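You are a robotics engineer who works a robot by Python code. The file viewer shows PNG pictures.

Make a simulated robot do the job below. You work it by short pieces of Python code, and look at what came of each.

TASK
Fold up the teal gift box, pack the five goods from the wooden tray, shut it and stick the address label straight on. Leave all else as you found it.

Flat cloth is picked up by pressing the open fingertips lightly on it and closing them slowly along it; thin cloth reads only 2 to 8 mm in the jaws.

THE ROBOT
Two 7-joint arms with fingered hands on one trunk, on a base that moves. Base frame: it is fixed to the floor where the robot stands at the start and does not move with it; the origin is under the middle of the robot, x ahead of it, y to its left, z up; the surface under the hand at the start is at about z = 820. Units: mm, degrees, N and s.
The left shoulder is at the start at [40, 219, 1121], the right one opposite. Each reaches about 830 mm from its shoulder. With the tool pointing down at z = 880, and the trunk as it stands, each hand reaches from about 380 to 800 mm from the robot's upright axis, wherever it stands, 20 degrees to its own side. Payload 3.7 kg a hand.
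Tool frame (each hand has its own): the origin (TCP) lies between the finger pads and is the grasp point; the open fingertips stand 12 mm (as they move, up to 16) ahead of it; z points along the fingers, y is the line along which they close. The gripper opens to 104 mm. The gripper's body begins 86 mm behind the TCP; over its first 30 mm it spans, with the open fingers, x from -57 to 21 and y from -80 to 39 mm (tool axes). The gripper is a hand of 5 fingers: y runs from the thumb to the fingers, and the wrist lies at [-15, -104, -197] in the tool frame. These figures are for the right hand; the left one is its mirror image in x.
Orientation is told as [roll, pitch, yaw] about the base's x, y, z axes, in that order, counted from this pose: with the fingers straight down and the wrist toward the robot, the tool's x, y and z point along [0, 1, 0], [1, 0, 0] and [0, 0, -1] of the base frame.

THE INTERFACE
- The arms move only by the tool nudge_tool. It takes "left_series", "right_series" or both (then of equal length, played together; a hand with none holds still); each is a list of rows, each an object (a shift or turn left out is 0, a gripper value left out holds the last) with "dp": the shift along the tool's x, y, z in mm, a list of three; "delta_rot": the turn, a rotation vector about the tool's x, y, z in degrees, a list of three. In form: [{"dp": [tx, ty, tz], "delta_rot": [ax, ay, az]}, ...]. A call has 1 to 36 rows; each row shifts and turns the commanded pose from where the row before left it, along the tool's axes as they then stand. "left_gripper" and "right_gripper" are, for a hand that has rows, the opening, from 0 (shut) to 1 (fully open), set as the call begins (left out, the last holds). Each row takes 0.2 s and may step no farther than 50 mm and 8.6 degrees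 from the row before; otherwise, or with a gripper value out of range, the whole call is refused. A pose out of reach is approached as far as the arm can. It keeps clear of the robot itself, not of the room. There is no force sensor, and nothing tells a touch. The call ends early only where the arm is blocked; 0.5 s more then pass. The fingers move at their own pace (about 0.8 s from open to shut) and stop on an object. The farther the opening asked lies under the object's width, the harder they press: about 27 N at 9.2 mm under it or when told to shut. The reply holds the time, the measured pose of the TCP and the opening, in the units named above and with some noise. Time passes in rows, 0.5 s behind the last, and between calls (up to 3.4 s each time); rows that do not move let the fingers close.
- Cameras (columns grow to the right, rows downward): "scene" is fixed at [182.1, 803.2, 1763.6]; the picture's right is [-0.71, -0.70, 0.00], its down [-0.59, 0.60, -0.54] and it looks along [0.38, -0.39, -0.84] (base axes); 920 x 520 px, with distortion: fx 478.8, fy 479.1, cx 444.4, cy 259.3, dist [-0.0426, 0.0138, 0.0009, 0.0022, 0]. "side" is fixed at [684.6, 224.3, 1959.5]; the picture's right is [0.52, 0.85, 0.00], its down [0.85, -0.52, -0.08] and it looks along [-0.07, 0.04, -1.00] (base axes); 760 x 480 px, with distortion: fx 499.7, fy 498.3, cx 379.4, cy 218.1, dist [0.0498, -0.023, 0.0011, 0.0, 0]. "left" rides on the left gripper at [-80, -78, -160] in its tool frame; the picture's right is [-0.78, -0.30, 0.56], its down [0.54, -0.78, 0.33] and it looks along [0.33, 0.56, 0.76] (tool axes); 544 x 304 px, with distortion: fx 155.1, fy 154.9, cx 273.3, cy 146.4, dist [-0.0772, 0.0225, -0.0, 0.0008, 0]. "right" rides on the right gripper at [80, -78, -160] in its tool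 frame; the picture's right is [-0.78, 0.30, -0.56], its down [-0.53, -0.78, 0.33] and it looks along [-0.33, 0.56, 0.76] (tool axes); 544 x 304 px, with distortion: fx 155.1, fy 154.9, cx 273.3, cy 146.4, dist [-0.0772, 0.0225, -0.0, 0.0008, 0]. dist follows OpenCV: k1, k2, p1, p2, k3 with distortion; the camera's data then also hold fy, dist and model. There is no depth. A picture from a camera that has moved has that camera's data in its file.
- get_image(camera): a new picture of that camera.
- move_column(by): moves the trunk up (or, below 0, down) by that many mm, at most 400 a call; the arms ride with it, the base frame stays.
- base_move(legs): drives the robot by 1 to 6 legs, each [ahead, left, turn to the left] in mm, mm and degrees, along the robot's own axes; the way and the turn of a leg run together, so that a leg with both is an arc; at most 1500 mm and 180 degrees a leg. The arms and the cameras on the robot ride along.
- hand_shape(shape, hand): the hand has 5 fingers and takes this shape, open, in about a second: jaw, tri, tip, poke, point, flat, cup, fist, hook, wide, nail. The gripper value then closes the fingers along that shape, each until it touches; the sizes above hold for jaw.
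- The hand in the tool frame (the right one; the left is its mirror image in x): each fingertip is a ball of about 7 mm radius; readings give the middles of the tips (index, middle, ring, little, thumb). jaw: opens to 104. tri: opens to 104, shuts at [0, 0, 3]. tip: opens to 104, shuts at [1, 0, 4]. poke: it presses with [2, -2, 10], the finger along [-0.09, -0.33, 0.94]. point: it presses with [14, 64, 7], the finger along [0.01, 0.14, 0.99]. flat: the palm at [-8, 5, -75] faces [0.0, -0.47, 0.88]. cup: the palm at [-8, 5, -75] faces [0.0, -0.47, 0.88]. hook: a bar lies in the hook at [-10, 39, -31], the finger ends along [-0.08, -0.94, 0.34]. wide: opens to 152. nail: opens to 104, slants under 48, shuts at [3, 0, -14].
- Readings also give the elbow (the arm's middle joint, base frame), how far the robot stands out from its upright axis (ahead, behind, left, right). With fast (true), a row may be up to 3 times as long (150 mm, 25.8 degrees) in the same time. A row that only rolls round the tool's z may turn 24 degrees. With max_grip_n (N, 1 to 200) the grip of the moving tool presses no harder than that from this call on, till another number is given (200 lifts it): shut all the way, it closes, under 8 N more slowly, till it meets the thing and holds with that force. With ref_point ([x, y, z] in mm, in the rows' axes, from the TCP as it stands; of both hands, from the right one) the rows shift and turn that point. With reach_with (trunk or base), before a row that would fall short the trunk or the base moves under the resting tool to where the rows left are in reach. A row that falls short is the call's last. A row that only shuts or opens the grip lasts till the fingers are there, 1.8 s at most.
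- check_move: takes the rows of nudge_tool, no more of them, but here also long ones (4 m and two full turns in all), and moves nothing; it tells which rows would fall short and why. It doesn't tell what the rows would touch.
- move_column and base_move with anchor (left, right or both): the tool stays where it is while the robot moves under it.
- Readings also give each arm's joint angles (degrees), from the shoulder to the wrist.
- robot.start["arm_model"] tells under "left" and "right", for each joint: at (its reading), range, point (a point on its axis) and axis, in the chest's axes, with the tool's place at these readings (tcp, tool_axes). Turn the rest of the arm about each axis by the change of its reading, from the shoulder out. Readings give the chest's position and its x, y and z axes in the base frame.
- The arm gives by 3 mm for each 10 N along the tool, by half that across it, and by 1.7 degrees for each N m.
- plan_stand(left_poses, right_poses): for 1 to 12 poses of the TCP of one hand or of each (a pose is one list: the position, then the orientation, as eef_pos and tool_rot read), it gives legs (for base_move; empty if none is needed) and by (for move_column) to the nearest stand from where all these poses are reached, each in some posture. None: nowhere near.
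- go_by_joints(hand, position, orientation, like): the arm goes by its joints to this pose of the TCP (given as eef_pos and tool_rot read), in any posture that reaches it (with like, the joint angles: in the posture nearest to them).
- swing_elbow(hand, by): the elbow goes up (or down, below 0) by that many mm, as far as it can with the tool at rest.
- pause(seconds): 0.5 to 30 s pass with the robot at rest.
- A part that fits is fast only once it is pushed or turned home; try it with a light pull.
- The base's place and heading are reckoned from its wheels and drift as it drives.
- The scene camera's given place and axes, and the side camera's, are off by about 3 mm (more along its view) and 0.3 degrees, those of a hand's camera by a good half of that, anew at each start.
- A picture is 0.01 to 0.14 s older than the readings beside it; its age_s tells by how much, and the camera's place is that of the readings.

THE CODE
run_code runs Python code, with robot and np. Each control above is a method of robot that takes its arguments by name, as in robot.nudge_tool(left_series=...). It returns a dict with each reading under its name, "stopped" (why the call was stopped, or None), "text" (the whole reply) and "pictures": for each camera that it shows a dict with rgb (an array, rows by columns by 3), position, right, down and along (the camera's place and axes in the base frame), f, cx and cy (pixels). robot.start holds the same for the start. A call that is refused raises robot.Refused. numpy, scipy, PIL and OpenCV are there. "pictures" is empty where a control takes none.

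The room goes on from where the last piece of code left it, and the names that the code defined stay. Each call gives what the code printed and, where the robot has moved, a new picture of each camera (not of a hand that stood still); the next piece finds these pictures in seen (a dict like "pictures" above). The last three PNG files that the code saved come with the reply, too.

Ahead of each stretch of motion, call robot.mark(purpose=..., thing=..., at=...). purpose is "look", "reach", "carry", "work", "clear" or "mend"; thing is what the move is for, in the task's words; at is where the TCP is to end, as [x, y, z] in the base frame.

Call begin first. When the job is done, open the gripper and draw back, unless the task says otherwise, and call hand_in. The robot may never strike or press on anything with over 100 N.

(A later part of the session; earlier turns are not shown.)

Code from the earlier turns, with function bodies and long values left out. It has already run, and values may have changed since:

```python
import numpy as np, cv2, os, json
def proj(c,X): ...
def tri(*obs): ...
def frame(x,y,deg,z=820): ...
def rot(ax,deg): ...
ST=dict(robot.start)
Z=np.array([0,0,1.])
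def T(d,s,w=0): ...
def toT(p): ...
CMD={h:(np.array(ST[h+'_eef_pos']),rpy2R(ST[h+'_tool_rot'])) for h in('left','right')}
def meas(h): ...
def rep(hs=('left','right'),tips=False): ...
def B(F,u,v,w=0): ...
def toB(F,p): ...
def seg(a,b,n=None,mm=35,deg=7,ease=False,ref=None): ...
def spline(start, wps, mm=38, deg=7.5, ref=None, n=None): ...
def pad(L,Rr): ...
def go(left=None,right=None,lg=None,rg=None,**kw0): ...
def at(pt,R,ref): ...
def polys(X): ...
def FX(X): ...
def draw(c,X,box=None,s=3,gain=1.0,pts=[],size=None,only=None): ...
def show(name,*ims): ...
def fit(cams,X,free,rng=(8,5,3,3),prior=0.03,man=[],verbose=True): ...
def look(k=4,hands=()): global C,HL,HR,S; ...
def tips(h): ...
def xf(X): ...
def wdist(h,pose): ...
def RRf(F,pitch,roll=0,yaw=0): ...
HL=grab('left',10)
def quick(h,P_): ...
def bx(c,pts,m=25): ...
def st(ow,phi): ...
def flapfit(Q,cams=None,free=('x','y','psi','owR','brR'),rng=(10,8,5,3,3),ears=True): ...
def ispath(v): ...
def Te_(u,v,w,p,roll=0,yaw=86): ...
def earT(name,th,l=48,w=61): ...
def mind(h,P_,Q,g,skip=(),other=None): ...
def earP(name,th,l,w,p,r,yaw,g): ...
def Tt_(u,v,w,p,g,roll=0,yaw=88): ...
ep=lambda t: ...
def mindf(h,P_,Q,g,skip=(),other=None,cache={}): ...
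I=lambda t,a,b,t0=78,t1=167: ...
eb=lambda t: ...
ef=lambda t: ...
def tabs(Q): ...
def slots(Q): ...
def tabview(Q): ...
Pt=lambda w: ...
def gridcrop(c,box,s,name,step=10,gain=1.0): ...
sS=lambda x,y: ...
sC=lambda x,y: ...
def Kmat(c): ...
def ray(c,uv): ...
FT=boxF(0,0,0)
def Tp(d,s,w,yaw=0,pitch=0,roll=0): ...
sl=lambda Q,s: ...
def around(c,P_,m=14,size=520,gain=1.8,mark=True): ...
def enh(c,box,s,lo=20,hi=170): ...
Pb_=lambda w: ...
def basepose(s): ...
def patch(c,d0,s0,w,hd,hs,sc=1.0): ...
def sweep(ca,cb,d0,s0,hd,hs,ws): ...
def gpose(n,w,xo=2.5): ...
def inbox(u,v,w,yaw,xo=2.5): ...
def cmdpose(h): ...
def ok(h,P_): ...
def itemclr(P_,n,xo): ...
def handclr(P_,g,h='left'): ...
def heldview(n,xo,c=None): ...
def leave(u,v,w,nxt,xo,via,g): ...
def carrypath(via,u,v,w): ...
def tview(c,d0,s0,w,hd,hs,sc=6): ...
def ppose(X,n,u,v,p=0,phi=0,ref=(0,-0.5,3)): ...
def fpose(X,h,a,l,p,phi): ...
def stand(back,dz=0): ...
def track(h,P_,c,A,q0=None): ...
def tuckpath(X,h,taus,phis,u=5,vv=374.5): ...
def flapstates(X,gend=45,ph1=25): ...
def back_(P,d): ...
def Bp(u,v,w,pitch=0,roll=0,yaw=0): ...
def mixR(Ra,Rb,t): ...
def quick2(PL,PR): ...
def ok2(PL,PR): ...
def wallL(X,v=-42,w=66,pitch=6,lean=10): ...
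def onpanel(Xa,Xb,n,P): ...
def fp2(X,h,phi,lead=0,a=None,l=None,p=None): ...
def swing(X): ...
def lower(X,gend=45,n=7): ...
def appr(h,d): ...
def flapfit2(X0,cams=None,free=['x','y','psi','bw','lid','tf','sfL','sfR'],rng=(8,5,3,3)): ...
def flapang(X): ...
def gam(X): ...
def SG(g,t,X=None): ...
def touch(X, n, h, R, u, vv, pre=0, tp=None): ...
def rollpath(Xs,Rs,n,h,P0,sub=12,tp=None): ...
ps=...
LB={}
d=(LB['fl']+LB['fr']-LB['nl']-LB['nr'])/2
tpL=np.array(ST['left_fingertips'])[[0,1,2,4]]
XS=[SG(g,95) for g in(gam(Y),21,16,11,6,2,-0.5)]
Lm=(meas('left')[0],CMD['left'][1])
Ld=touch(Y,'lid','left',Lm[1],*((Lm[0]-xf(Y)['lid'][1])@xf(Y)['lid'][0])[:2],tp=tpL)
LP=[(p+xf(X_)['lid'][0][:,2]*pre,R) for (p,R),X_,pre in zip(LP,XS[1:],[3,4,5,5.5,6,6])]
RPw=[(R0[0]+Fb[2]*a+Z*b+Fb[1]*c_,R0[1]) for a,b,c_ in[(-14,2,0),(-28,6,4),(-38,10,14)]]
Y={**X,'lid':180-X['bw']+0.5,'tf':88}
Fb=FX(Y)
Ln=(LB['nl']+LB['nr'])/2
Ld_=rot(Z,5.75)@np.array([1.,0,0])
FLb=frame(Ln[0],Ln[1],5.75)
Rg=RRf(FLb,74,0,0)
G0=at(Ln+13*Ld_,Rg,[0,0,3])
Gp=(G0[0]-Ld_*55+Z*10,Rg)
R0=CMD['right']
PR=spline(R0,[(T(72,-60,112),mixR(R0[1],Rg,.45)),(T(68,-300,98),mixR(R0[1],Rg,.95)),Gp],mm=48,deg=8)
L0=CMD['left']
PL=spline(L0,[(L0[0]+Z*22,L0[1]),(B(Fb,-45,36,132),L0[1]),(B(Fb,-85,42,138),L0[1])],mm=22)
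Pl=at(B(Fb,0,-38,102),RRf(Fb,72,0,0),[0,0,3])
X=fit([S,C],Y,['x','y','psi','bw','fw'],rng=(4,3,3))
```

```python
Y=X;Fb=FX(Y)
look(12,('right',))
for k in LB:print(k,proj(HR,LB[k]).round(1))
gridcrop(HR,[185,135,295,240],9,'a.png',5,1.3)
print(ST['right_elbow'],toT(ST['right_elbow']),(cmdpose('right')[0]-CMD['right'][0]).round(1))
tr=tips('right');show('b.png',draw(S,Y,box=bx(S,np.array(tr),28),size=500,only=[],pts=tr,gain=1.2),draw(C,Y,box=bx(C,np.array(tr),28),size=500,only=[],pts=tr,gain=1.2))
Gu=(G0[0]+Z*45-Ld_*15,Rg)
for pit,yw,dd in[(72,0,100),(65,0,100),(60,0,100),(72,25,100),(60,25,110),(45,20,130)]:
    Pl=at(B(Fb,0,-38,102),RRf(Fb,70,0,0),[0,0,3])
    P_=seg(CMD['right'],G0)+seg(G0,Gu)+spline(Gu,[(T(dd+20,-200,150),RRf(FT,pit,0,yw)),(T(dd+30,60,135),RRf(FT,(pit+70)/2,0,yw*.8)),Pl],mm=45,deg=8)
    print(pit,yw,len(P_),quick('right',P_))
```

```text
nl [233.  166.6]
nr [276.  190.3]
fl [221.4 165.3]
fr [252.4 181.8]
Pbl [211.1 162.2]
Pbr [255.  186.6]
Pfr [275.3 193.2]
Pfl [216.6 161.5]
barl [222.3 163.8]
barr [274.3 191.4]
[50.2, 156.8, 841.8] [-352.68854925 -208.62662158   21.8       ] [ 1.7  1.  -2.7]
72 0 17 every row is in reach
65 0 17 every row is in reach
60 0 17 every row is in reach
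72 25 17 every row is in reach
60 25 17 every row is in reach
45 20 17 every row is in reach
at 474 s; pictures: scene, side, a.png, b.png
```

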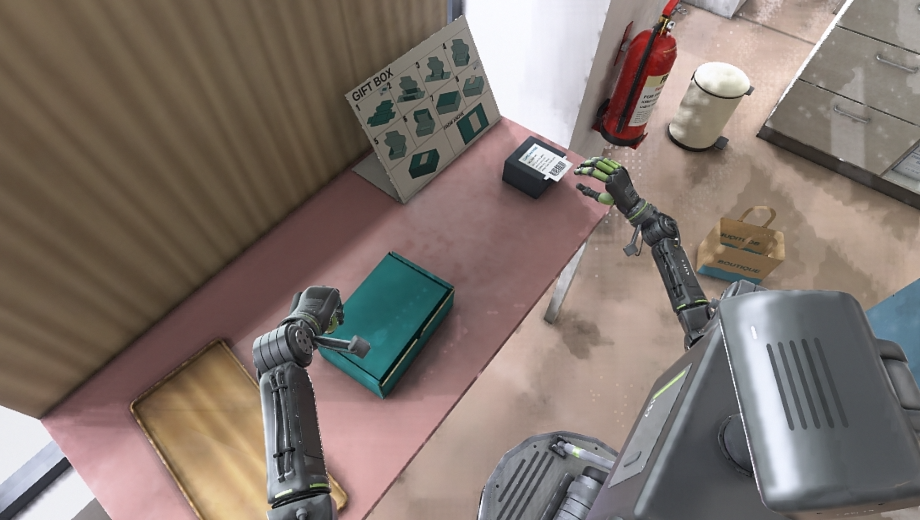

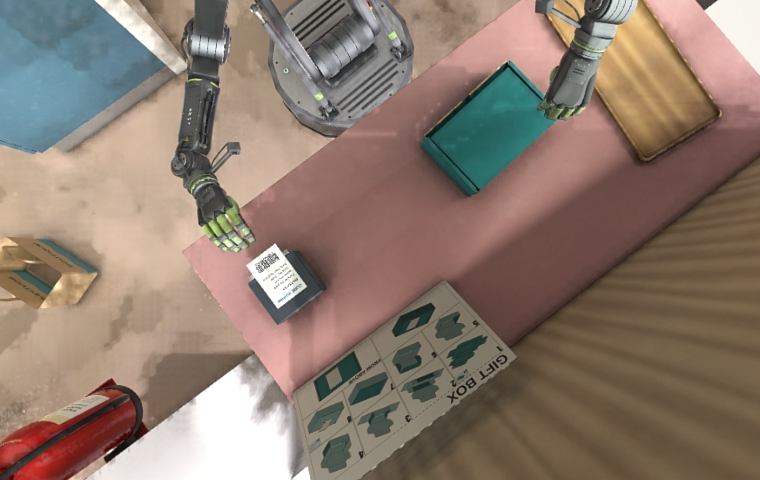

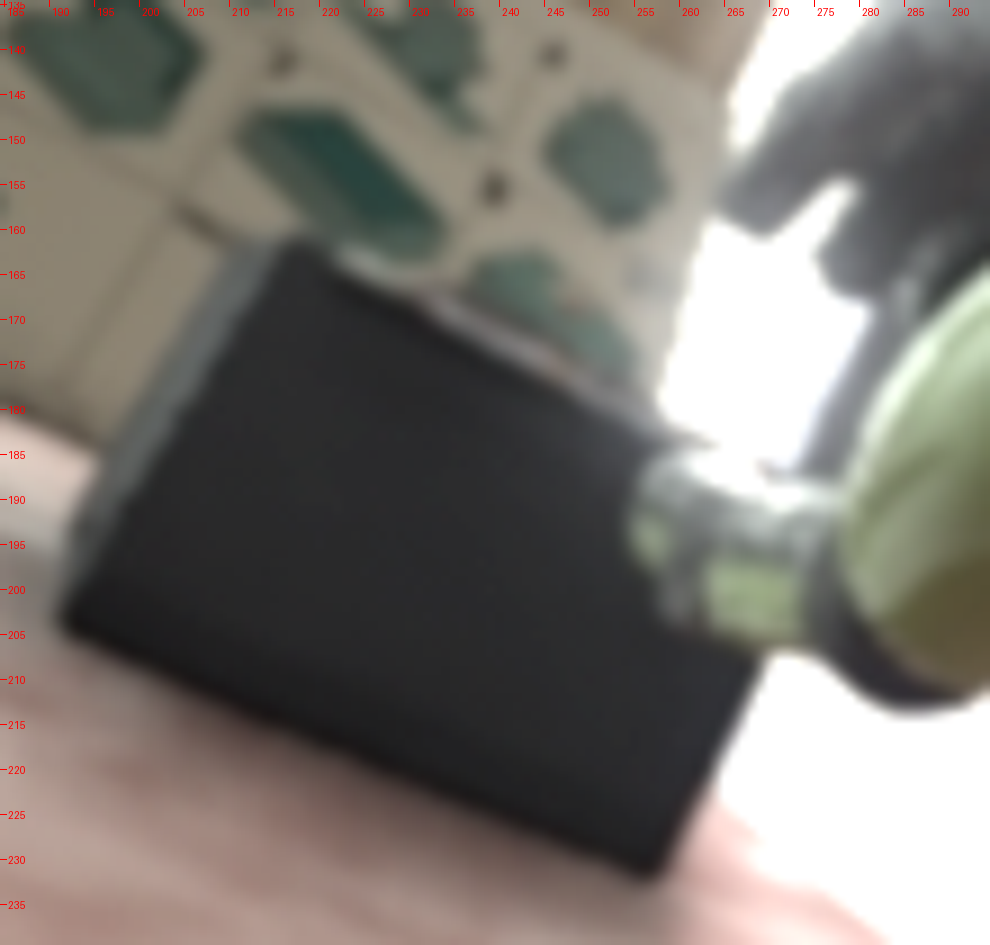

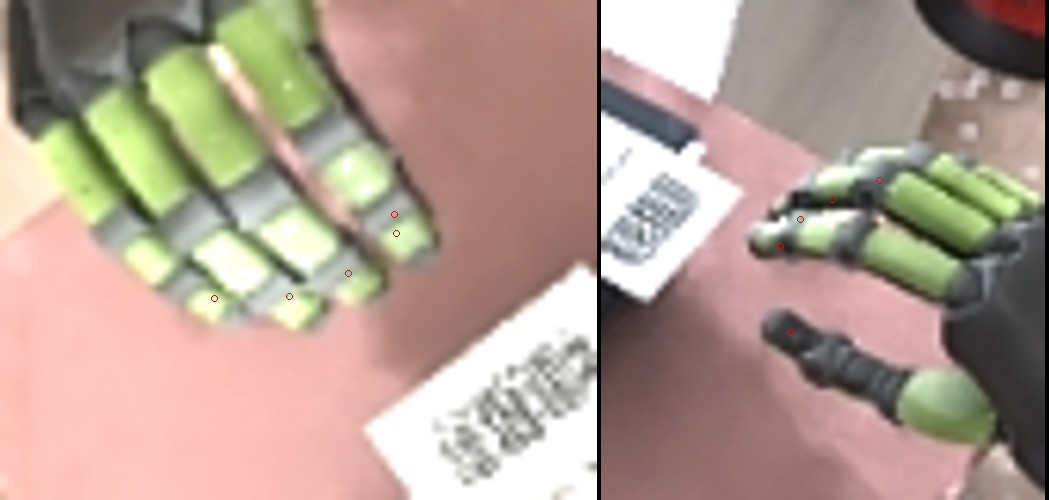

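```python
CMD['right']=(CMD['right'][0]+np.array([1.6,1.0,-2.8]),CMD['right'][1])
G0=at(Ln+12*Ld_,Rg,[0,-1,3])
P_=spline(CMD['right'],[(G0[0]-Ld_*24+Z*1.5,Rg),G0],mm=20);ok('right',P_)
go(right=P_,rg=0.2);rep(('right',),True)
print([(toT(p)).round(1).tolist() for p in tips('right')])
go(right=[G0]*2,rg=0.0,max_grip_n=12);rep(('right',),True)
print([(toT(p)).round(1).tolist() for p in tips('right')])
look(6,('right',))
show('a.png',draw(S,Y,box=[215,215,335,330],s=5,only=[],pts=[LB[k] for k in('nl','nr','fl','fr')]),draw(C,Y,box=[495,128,615,218],s=6.4,only=[],pts=[LB[k] for k in('nl','nr','fl','fr')]))
show('b.png',draw(HR,Y,box=[170,110,330,250],s=6,only=[],gain=1.2,pts=[LB[k] for k in('nl','nr','fl','fr')]))
```

```text
t 476.1 stopped None
right [550.7  16.4 898. ] [1.9, -74.0, 4.1] err [ 1.  -0.4  0.2] [0.5 0.  0.2] w 21.3 q [ -1  22  42  81 -47  42  74]
   tips [[6.5, 17.2, 3.6], [-10.6, 18.3, 3.9], [-26.7, 18.3, 1.0], [-42.5, 19.7, -12.3], [-0.4, -18.1, 2.6]]
[[139.2, -392.5, 93.6], [139.9, -409.6, 94.4], [137.1, -425.7, 95.1], [124.8, -441.6, 99.9], [128.6, -399.1, 59.9]]
t 477.8 stopped None
right [549.8  15.9 897.4] [1.3, -74.1, 4.7] err [ 0.1 -0.9 -0.4] [ 0.4 -0.1  0.2] w 0.1 q [ -1  22  42  81 -47  42  74]
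   tips [[5.9, 2.5, 4.3], [-11.8, 4.1, 2.7], [-28.7, 3.0, -0.4], [-41.9, 2.2, -12.2], [-0.8, -7.9, 2.7]]
[[134.9, -393.4, 78.7], [133.9, -411.1, 80.5], [130.6, -428.0, 80.2], [119.1, -441.3, 82.6], [130.5, -400.0, 69.1]]
at 478 s; pictures: scene, right, side, a.png, b.png
```

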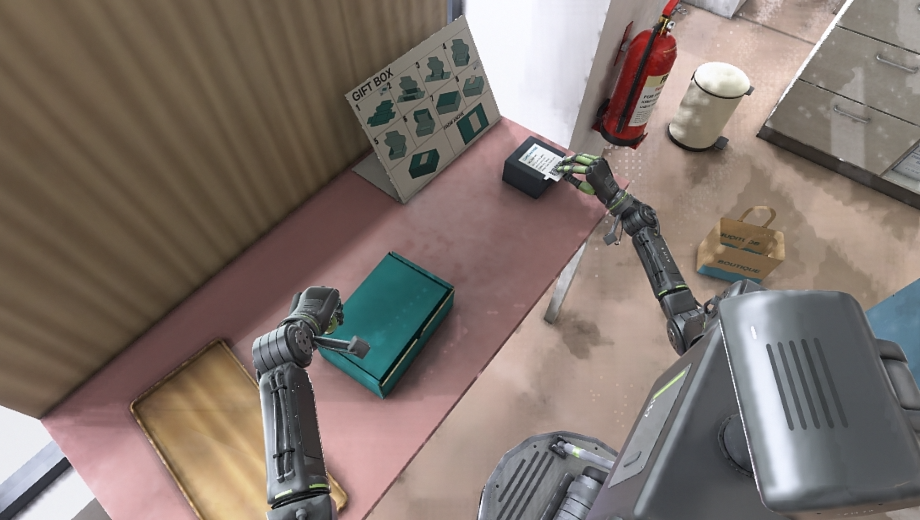

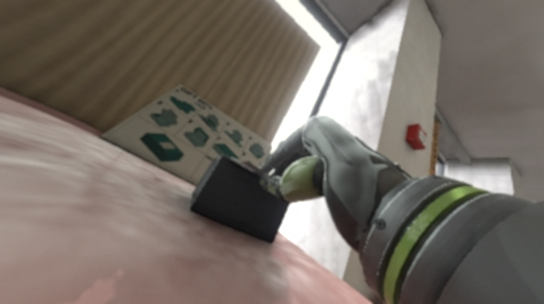

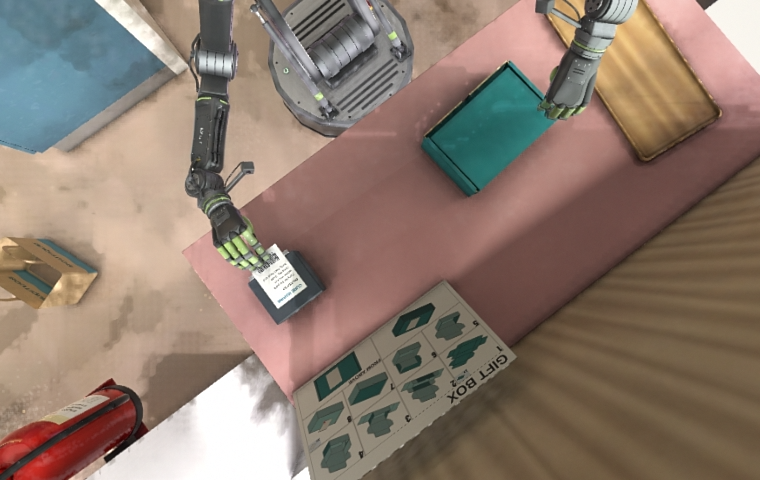

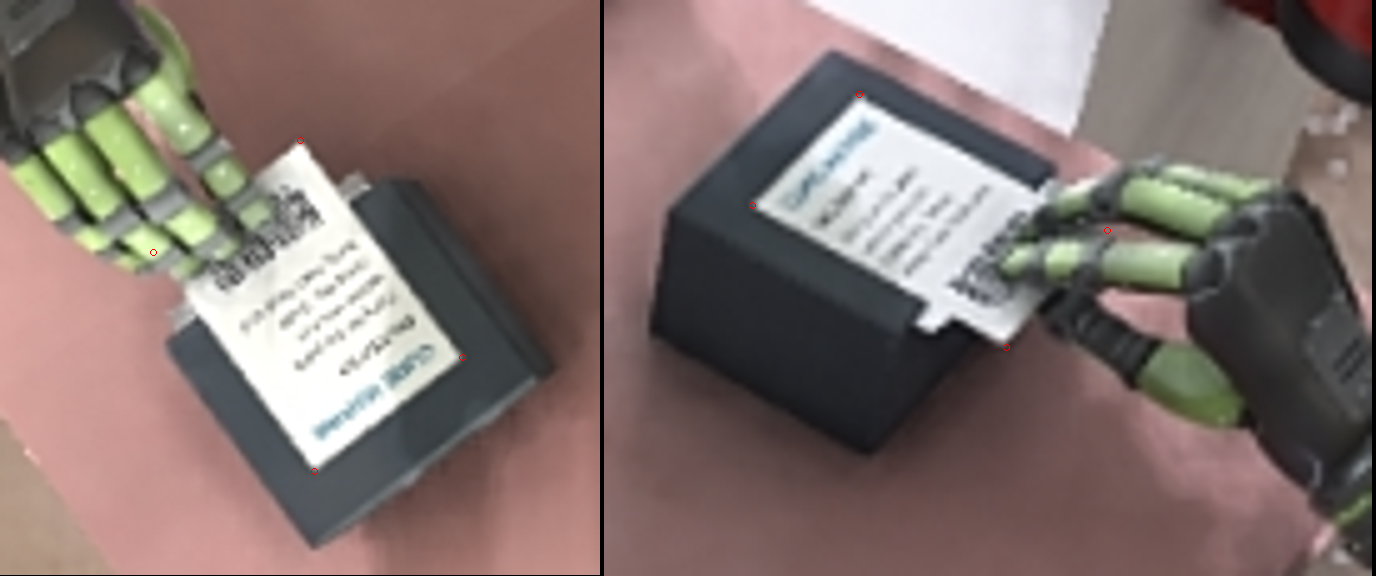

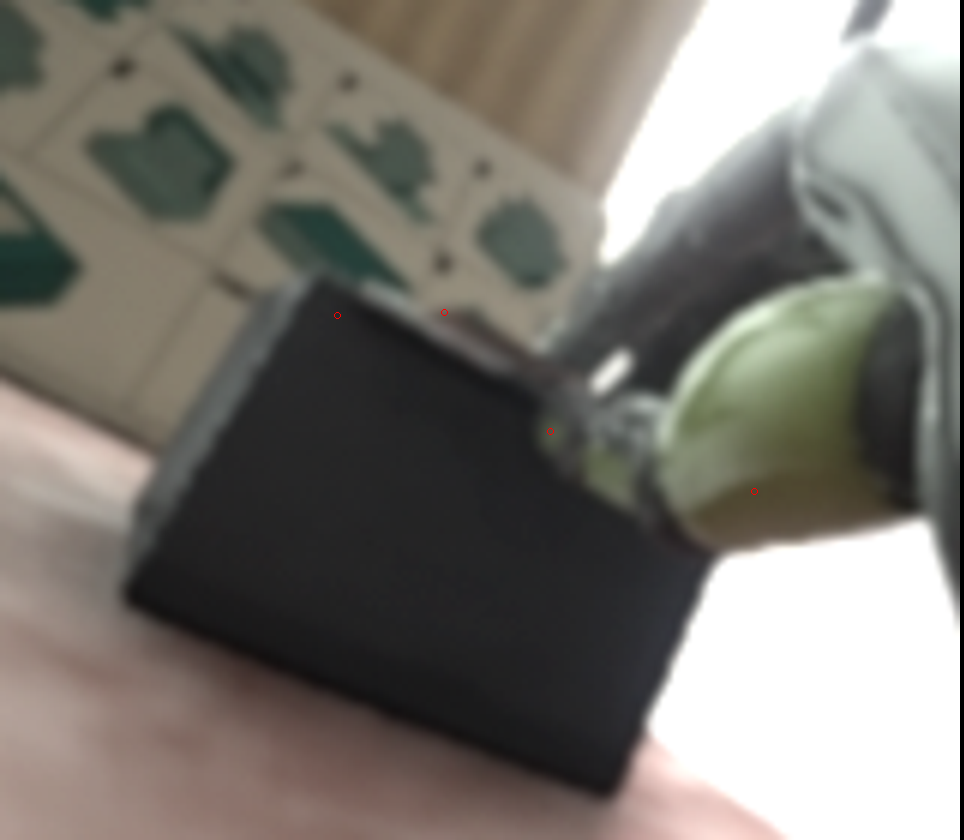

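```python
Rg2=RRf(FLb,78,0,0)
P_=spline(CMD['right'],[(G0[0]+Z*12-Ld_*4,Rg),(G0[0]+Z*32-Ld_*12,mixR(Rg,Rg2,.5)),(G0[0]+Z*62-Ld_*22,Rg2)],mm=12);ok('right',P_)
robot.mark(purpose='carry',thing='address label',at=[float(x) for x in B(Fb,0,-38,104)])
go(right=P_);rep(('right',),True)
look(6,('right',))
show('a.png',draw(S,Y,box=[200,205,335,330],s=5,only=[]),draw(C,Y,box=[495,118,615,218],s=6.25,only=[]))
show('b.png',draw(HR,Y,box=[170,110,330,270],s=5,only=[],gain=1.2))
```

```text
t 479.5 stopped None
right [527.7  13.6 961.7] [2.2, -78.1, 3.7] err [-0.1 -1.   1.9] [ 0.5 -0.1  0.1] w 0.1 q [ -5  23  44  91 -45  37  79]
   tips [[4.7, 2.8, 3.8], [-10.9, 3.3, 3.9], [-26.9, 0.1, -0.1], [-41.9, 2.2, -12.2], [-0.4, -6.8, 2.6]]
at 480 s; pictures: scene, right, side, a.png, b.png
```

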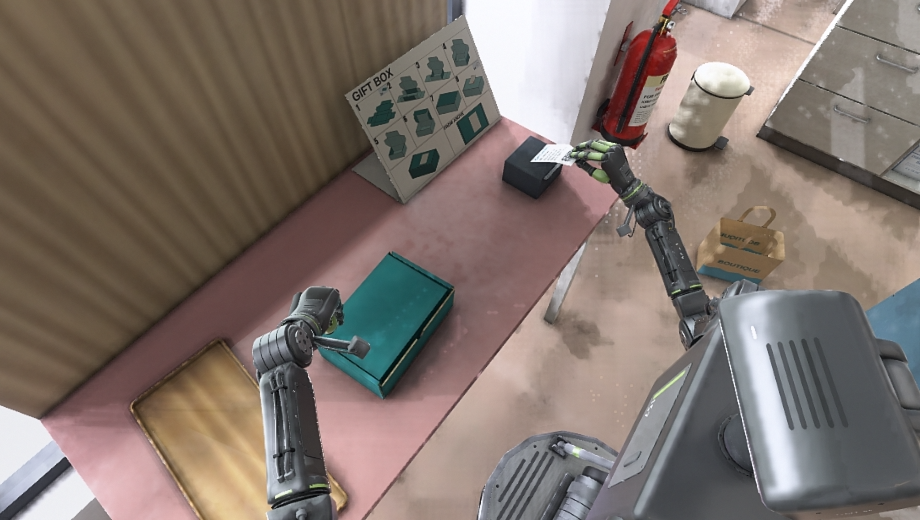

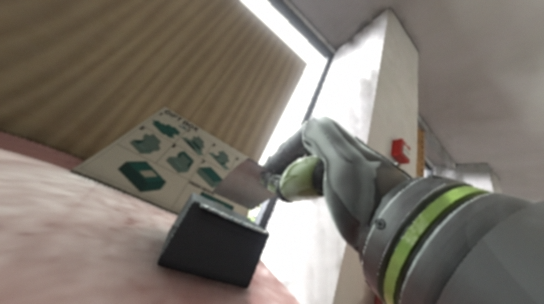

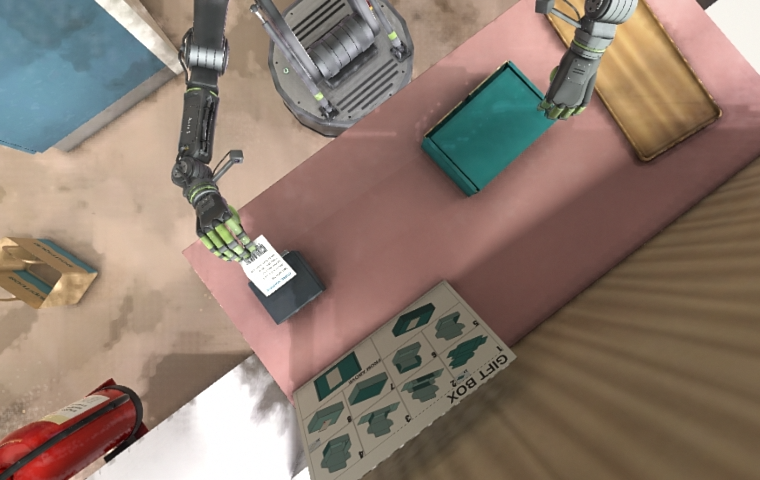

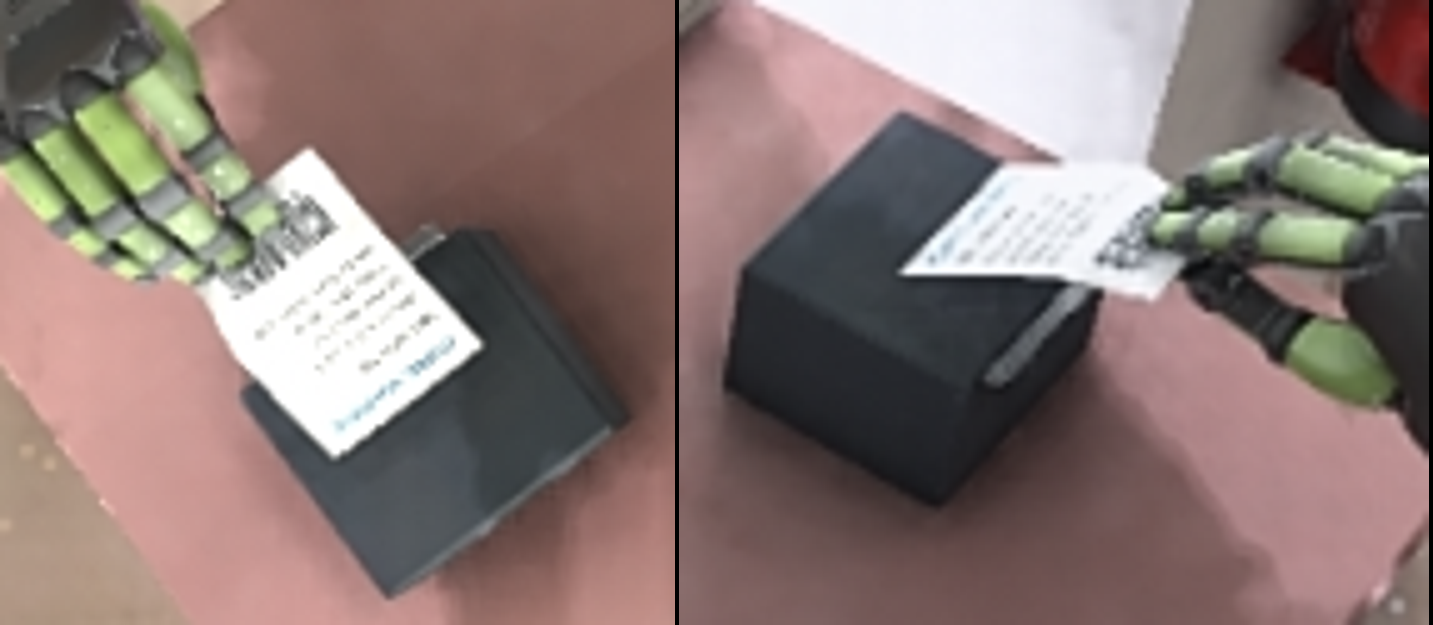

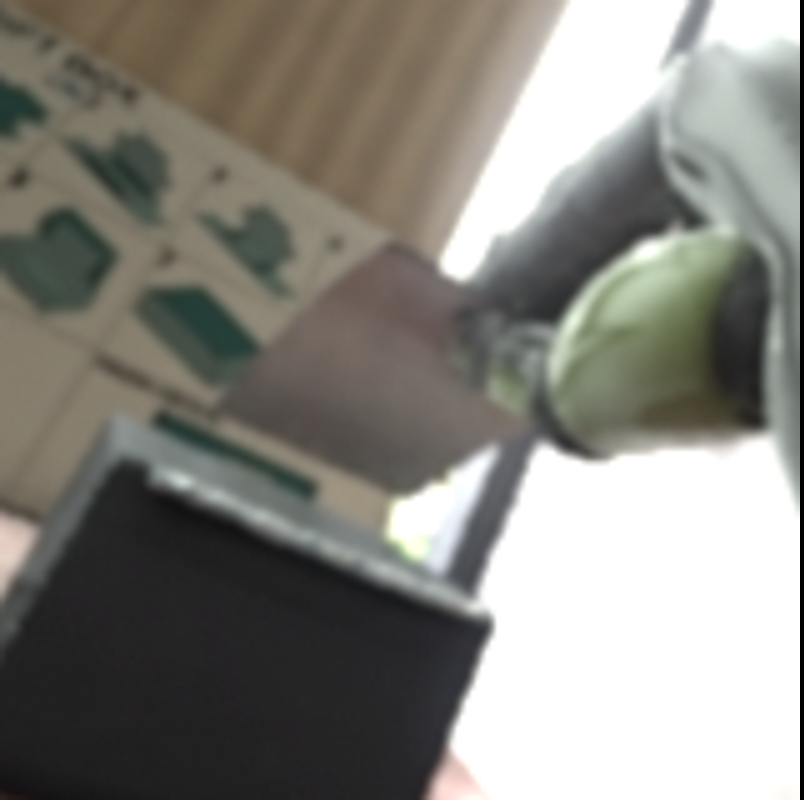

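```python
obs={'nl':[(S,(261.5,233.9)),(C,(570.2,165.3))],'fl':[(S,(296.3,273.7)),(C,(529.4,161.3))],'fr':[(S,(266.5,296.5)),(C,(546.3,143.9))]}
hr={'nl':(247.9,157.5),'fl':(213.1,191.9),'fr':(249.1,208.9)}
p,R=meas('right');LH={}
for k,o in obs.items():
    P,e=tri(*[(c,np.array(u)) for c,u in o]);P3,e3=tri(*[(c,np.array(u)) for c,u in o],(HR,np.array(hr[k])));LH[k]=R.T@(P-p);print(k,toT(P).round(1),e,'tool',LH[k].round(1),'|',(R.T@(P3-p)).round(1),e3)
print(np.linalg.norm(LH['fl']-LH['fr']),np.linalg.norm(LH['fl']-LH['nl']))
print([toB(Fb,q).round(1) for q in polys(Y)['lid']])
```

```text
nl [ 101.4 -360.1  144.3] [array([0.1, 0.1]), array([0.1, 0. ])] tool [39.3  0.9 -6.7] | [39.1  0.5 -6.6] [array([0.1, 0.1]), array([0.1, 0.1]), array([ 0. , -0.1])]
fl [ 203.  -360.    92.4] [array([0.2, 0.1]), array([0.3, 0. ])] tool [ 38.9 -29.  103.4] | [ 38.  -28.5 103.2] [array([-0.2,  0.3]), array([ 0.5, -0.3]), array([-1.2, -0. ])]
fr [ 202.9 -436.6   93.4] [array([0., 0.]), array([0.1, 0. ])] tool [-37.8 -27.4 102.9] | [-35.5 -26.3 102.9] [array([ 0.9, -0.5]), array([-0.4,  0.1]), array([1.7, 0.2])]
76.63533306679994 114.07940239405767
[array([114. ,  84.8,  82.7]), array([114. , -69.7,  82.8]), array([-114. ,  -69.7,   82.8]), array([-114. ,   84.8,   82.7])]
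at 480 s; pictures: none, as the robot has not moved
```

```python
FE=(LH['fl']+LH['fr'])/2;ex=LH['fl']-LH['fr'];Rn=RRf(Fb,78,0,0);e_=Rn@ex;yawc=np.degrees(np.arctan2(-e_@Fb[2],-e_@Fb[1]));print('edge yaw',yawc,'edge dz',e_[2])
e2=Rn@(LH['fl']-LH['nl']);print('side yaw',np.degrees(np.arctan2(-e2@Fb[1],e2@Fb[2])))
WL=83.7
H0=at(B(Fb,0,64.5,WL+12),Rn,FE);print(toB(Fb,H0[0]))
R0=CMD['right']
Pl=at(B(Fb,0,-39,WL+19),RRf(Fb,70,0,0),[0,-2,3])
for yw in(0,12):
    P_=spline(R0,[(T(125,-280,165),RRf(FT,78,0,yw*.6)),(T(150,20,168),RRf(FT,78,0,yw+3)),(H0[0]+Z*12+Fb[1]*25,Rn),H0],mm=46,deg=8)
    print(len(P_),quick('right',P_+seg(H0,Pl,n=5)),[round(float((p+R@FE)[2]-820)) for p,R in P_])
print(mindf('right',Pl,Y,0.0),mindf('right',H0,Y,0.0,other=(CMD['left'],0)))
```

```text
edge yaw -0.13829376336597493 edge dz -1.6185042752450745
side yaw -0.23682416495833816
[  0.54759716 -30.49805094 144.70818859]
13 every row is in reach [103, 112, 116, 117, 118, 118, 119, 119, 119, 119, 116, 111, 96]
13 every row is in reach [103, 112, 116, 117, 118, 118, 119, 119, 119, 119, 116, 111, 96]
(1.6035469459319955, 'thumb-lid') (35.8555293382038, 'thenar-tf')
at 480 s; pictures: scene, side
```

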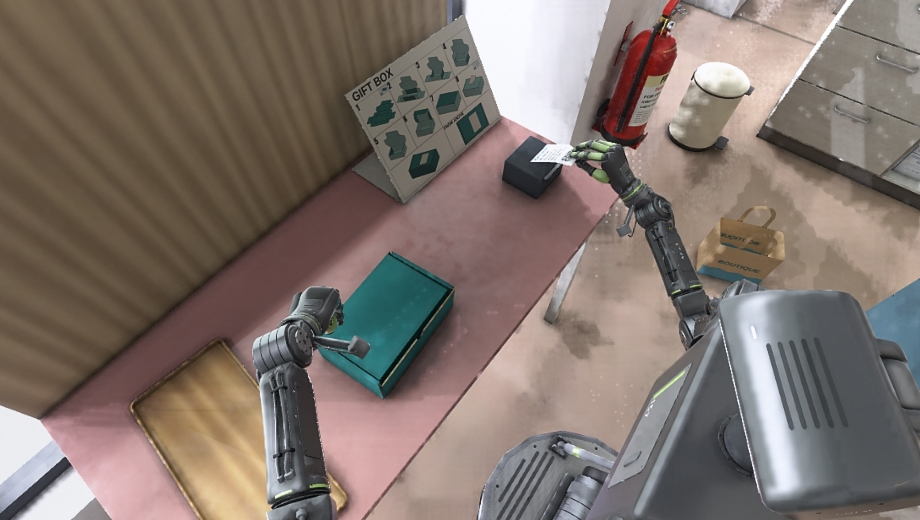

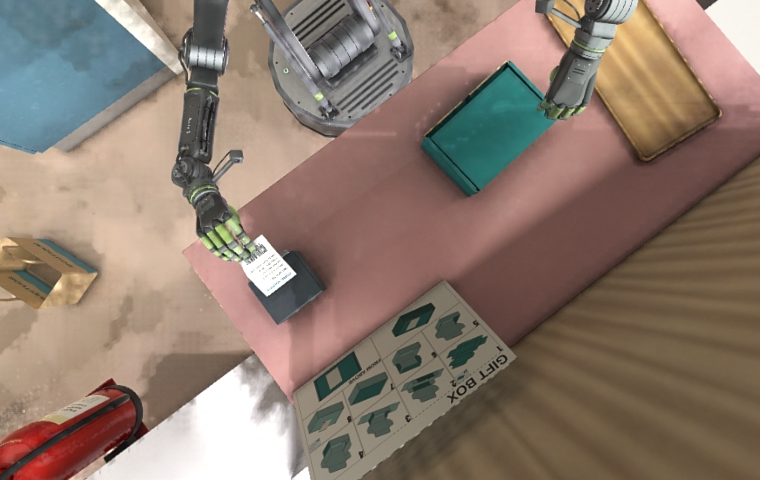

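```python
H0=at(B(Fb,0,64.5,WL+15),Rn,FE)
P_=spline(R0,[(T(125,-280,165),RRf(FT,78,0,3)),(T(150,20,170),RRf(FT,78,0,7)),(H0[0]+Z*12+Fb[1]*25,Rn),H0],mm=42,deg=8);ok('right',P_+seg(H0,Pl,n=5))
go(right=P_);rep(('right',),True);print((cmdpose('right')[0]-CMD['right'][0]).round(1))
look(8,('left','right'))
p,R=meas('right');pts=[p+R@LH[k] for k in LH]
gridcrop(S,[440,75,540,175],9,'a.png',5);gridcrop(C,[345,270,445,350],11,'b.png',5)
print([proj(S,q).round(1) for q in pts],[proj(C,q).round(1) for q in pts])
show('c.png',draw(HL,Y,box=[250,40,460,260],s=3,only=[],pts=pts),draw(HR,Y,box=[130,110,330,290],s=3.6,only=[],gain=1.3,pts=pts))
```

```text
t 482.8 stopped None
right [532.8 576.1 971.1] [1.4, -78.4, 9.5] err [-2.   0.   3.4] [ 0.4 -0.3 -0. ] w 0.1 q [ 12   0 -41 101 -98 -38  91]
   tips [[4.7, 2.8, 3.8], [-10.9, 3.3, 3.9], [-27.5, -2.3, -1.4], [-41.9, 2.2, -12.2], [-1.0, -6.8, 2.4]]
[-1.2 -0.5  3.4]
[array([500.9,  88.5]), array([528.4, 131.5]), array([501.9, 155.7])] [array([385.9, 322.5]), array([347.6, 307.6]), array([371.6, 279.4])]
at 483 s; pictures: scene, right, side, a.png, b.png, c.png
```

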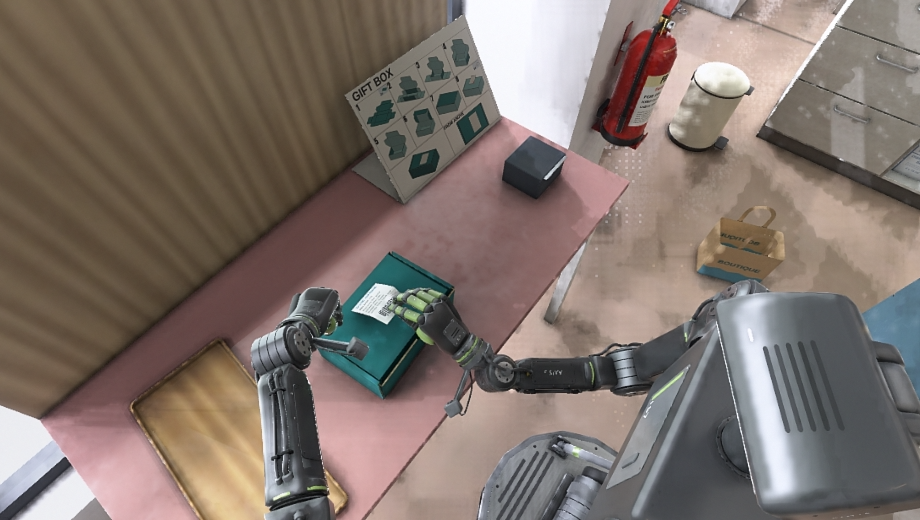

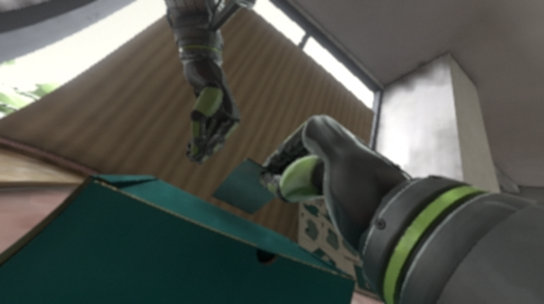

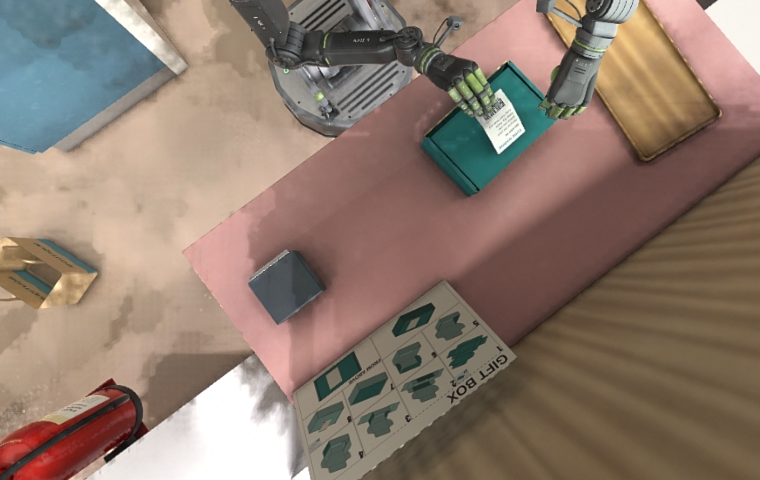

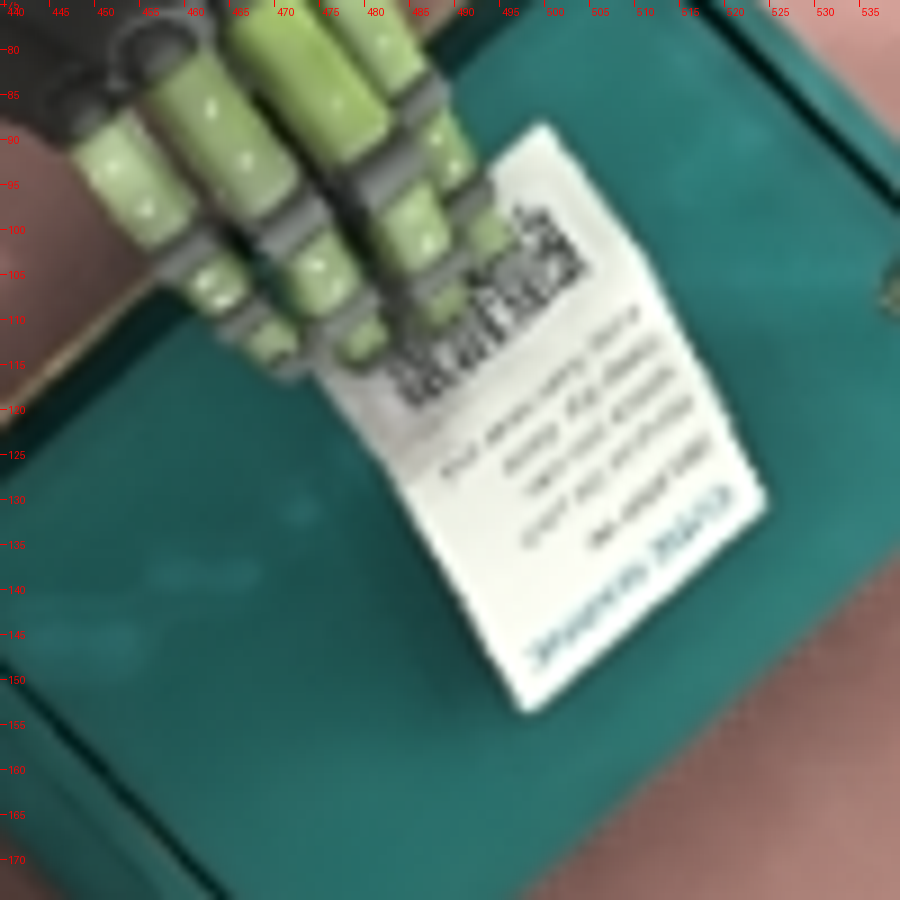

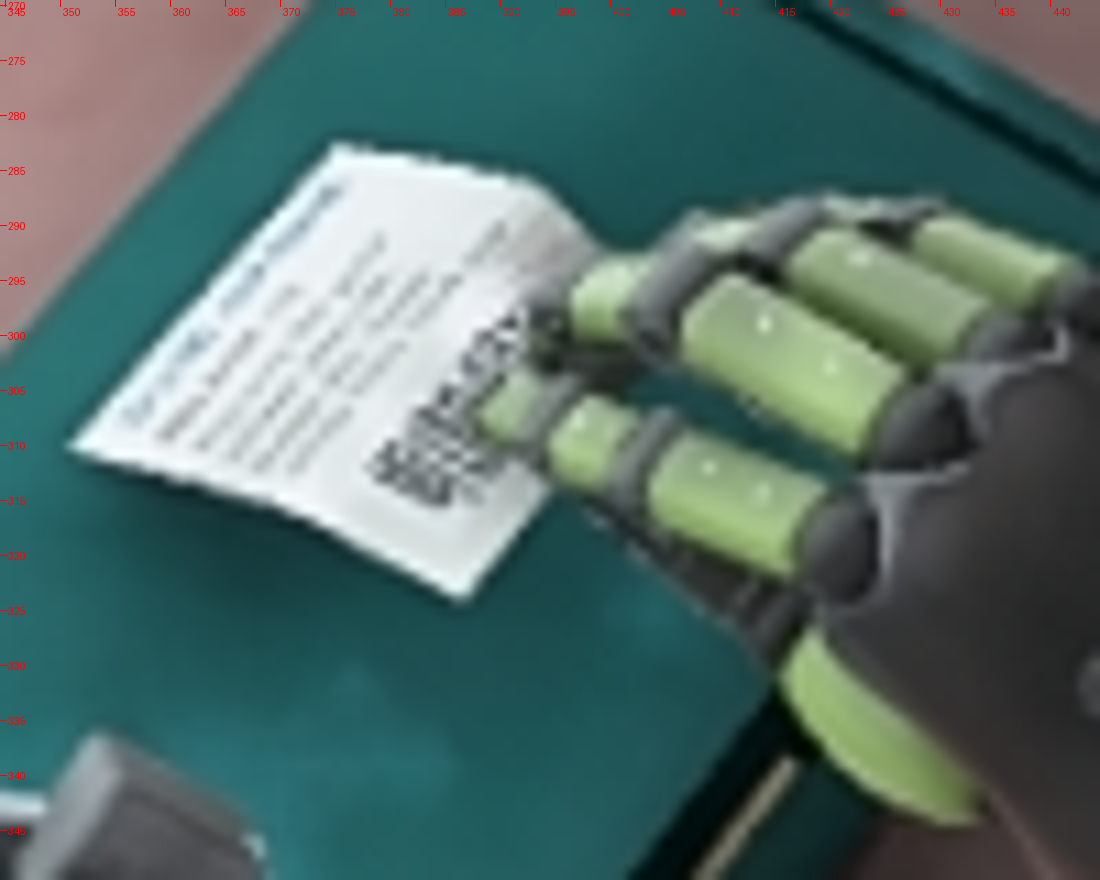

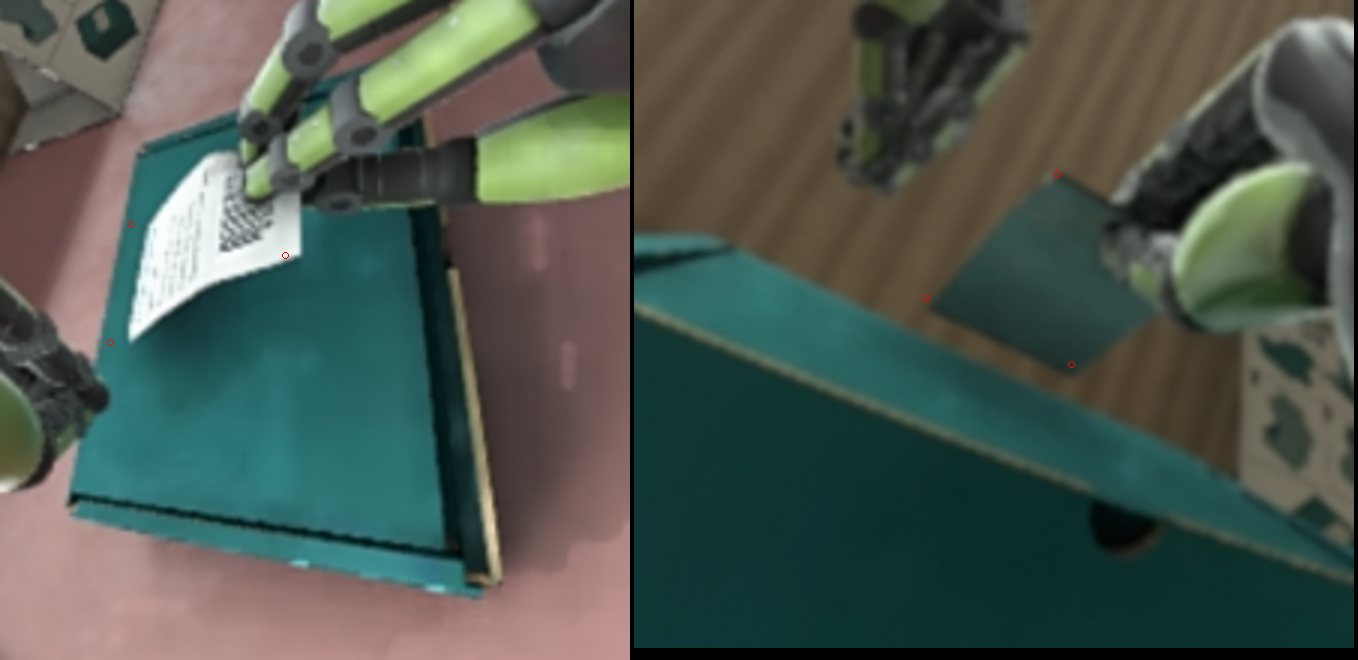

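```python
obs={'nl':[(S,(499.8,87.8)),(C,(386.9,324.6))],'fl':[(S,(525.2,130.9)),(C,(350.2,310.2))],'fr':[(S,(497.9,154.2)),(C,(375.0,282.2))]}
X=fit([S,C],Y,['x','y','psi','bw'],rng=(3,3));Y=X;Fb=FX(Y)
LW_={}
for k,o in obs.items():
    P,e=tri(*[(c,np.array(u)) for c,u in o]);LW_[k]=P;print(k,toB(Fb,P).round(1),e,(R.T@(P-p)).round(1))
a=toB(Fb,LW_['fl'])-toB(Fb,LW_['fr']);b=toB(Fb,LW_['fl'])-toB(Fb,LW_['nl']);print('edge yaw',np.degrees(np.arctan2(-a[1],-a[0])),'side yaw',np.degrees(np.arctan2(-b[0],b[1])),np.linalg.norm(b))
print(toB(Fb,p),toB(Fb,CMD['right'][0]),[toB(Fb,q).round(1).tolist() for q in tips('right')],[toB(Fb,q).round(1) for q in polys(Y)['lid']])
```

```text
{'x': (564.7, 0.1), 'y': (582.3, 0.1), 'psi': (10.9, 0.1), 'bw': (85.2, 0.1)} n [269, 216] med 0.21 table [202.1 162.7]
nl [-40.2 -41.7 149.5] [array([0., 0.]), array([0.1, 0. ])] [40.3 -3.6 -8.7]
fl [-38.2  57.8  94.9] [array([0.2, 0. ]), array([0.3, 0.1])] [ 38.  -37.1  99.8]
fr [39.1 55.4 96.9] [array([0.3, 0.1]), array([0.3, 0.1])] [-39.3 -35.3  96.9]
edge yaw -1.824972180453291 side yaw -1.1707423687683283 113.57421125727987
[ 7.58165311e-02 -3.24625448e+01  1.51100000e+02] [  0.4572501  -30.48487018 147.70818859] [[-4.6, -28.2, 153.1], [11.0, -28.0, 153.5], [27.6, -34.3, 149.0], [42.0, -44.0, 155.5], [1.0, -31.5, 144.0]] [array([114. ,  84.8,  82.7]), array([114. , -69.7,  82.8]), array([-114. ,  -69.7,   82.8]), array([-114. ,   84.8,   82.7])]
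at 483 s; pictures: none, as the robot has not moved
```

```python
CMD['right']=(CMD['right'][0]+np.array([-1.6,-0.3,3.4]),CMD['right'][1])
PP=np.array([1.5,-3,2.])
def lab(h,pitch,dv=0):
    d=np.sqrt(105**2-h*h)-0.08*h*h/105;return at(B(Fb,-0.3-0.0,64.5-d+dv,WL+h),RRf(Fb,pitch,0,1.5),PP)
print(toB(Fb,CMD['right'][0]+CMD['right'][1]@PP))
PR=[lab(63,78,-4),lab(55,78,-1),lab(48,77.5),lab(41,76),lab(35,75),lab(30,74),lab(25,73)]
print([toB(Fb,p+R@PP).round(1).tolist() for p,R in PR])
tpN=np.array([[-6,8.3,3.8],[10.8,8.4,3.8],[27.5,9.5,0],[0,-9.3,2.8]])
RLp=RRf(Fb,-7,-3,0)
def Lpress(v,dz,u=8):return at(B(Fb,u,v,WL+7+dz),RLp,[0,8.3,3.8])
print([toB(Fb,Lpress(52,0)[0]+RLp@t).round(1).tolist() for t in tpN])
L0=CMD['left'];PL=spline(L0,[(B(Fb,-50,55,145),mixR(L0[1],RLp,.55)),Lpress(53,22)],n=9)
PLp,PRp=pad(PL,PR)
print(['%d %s'%mindf('left',l,Y,0.03,other=(r,0)) for l,r in zip(PLp,PRp)],mindf('right',PR[-1],Y,0.0),round(wdist('left',PL[-1])))
ok2(PL+[Lpress(53,-2),Lpress(-45,-2)][:1],PR)
go(left=PL,right=PR,lg=0.03);rep(tips=True)
look(8,('left','right'))
gridcrop(S,[440,75,540,175],9,'a.png',5);gridcrop(C,[345,270,445,350],11,'b.png',5)
tg=[B(Fb,u,v,WL) for u in(-38.3,38.3) for v in(-50,65)]
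show('c.png',draw(HL,Y,box=[200,60,460,304],s=2.7,only=[],pts=tg),draw(HR,Y,box=[130,110,330,290],s=3.6,only=[],gain=1.3,pts=tg))
```

```text
[ -1.05041786 -30.7812886  147.75792241]
[[-0.3, -20.5, 146.7], [-0.3, -23.6, 138.7], [-0.3, -27.1, 131.7], [-0.3, -30.9, 124.7], [-0.3, -33.6, 118.7], [-0.3, -35.4, 113.7], [-0.3, -37.0, 108.7]]
[[14.0, 52.0, 91.0], [-2.8, 52.1, 90.1], [-19.7, 53.7, 92.9], [7.8, 34.7, 93.8]]
['46 thumbtip-lid', '48 middletip-lid', '49 middletip-lid', '49 middletip-lid', '49 middletip-lid', '46 middletip-lid', '39 middletip-lid', '30 middletip-lid', '20 middletip-lid'] (7.1617582665847905, 'thumb-lid') 539
t 485.9 stopped None
left [609.7 583.1 937.3] [-3.3, 6.9, 10.4] err [-0.8 -0.1 -0.2] [-0.3 -0.1 -0.1] w 2.4 q [ 106    7 -117   65   89  -57   66]
   tips [[-5.9, 9.4, 3.3], [11.1, 8.0, 3.5], [27.2, 8.8, -0.1], [42.0, 11.1, -12.1], [0.0, -9.3, 2.8]]
right [528.  574.4 932.5] [1.1, -73.3, 11.4] err [0.4 0.5 0.3] [ 0.4 -0.2  0.1] w 0.1 q [ 14   6 -46 100 -90 -43  90]
   tips [[6.8, 1.6, 4.1], [-10.9, 3.3, 3.9], [-27.5, -2.3, -1.4], [-41.9, 2.2, -12.2], [-1.0, -6.8, 2.4]]
at 486 s; pictures: scene, right, left, side, a.png, b.png, c.png
```

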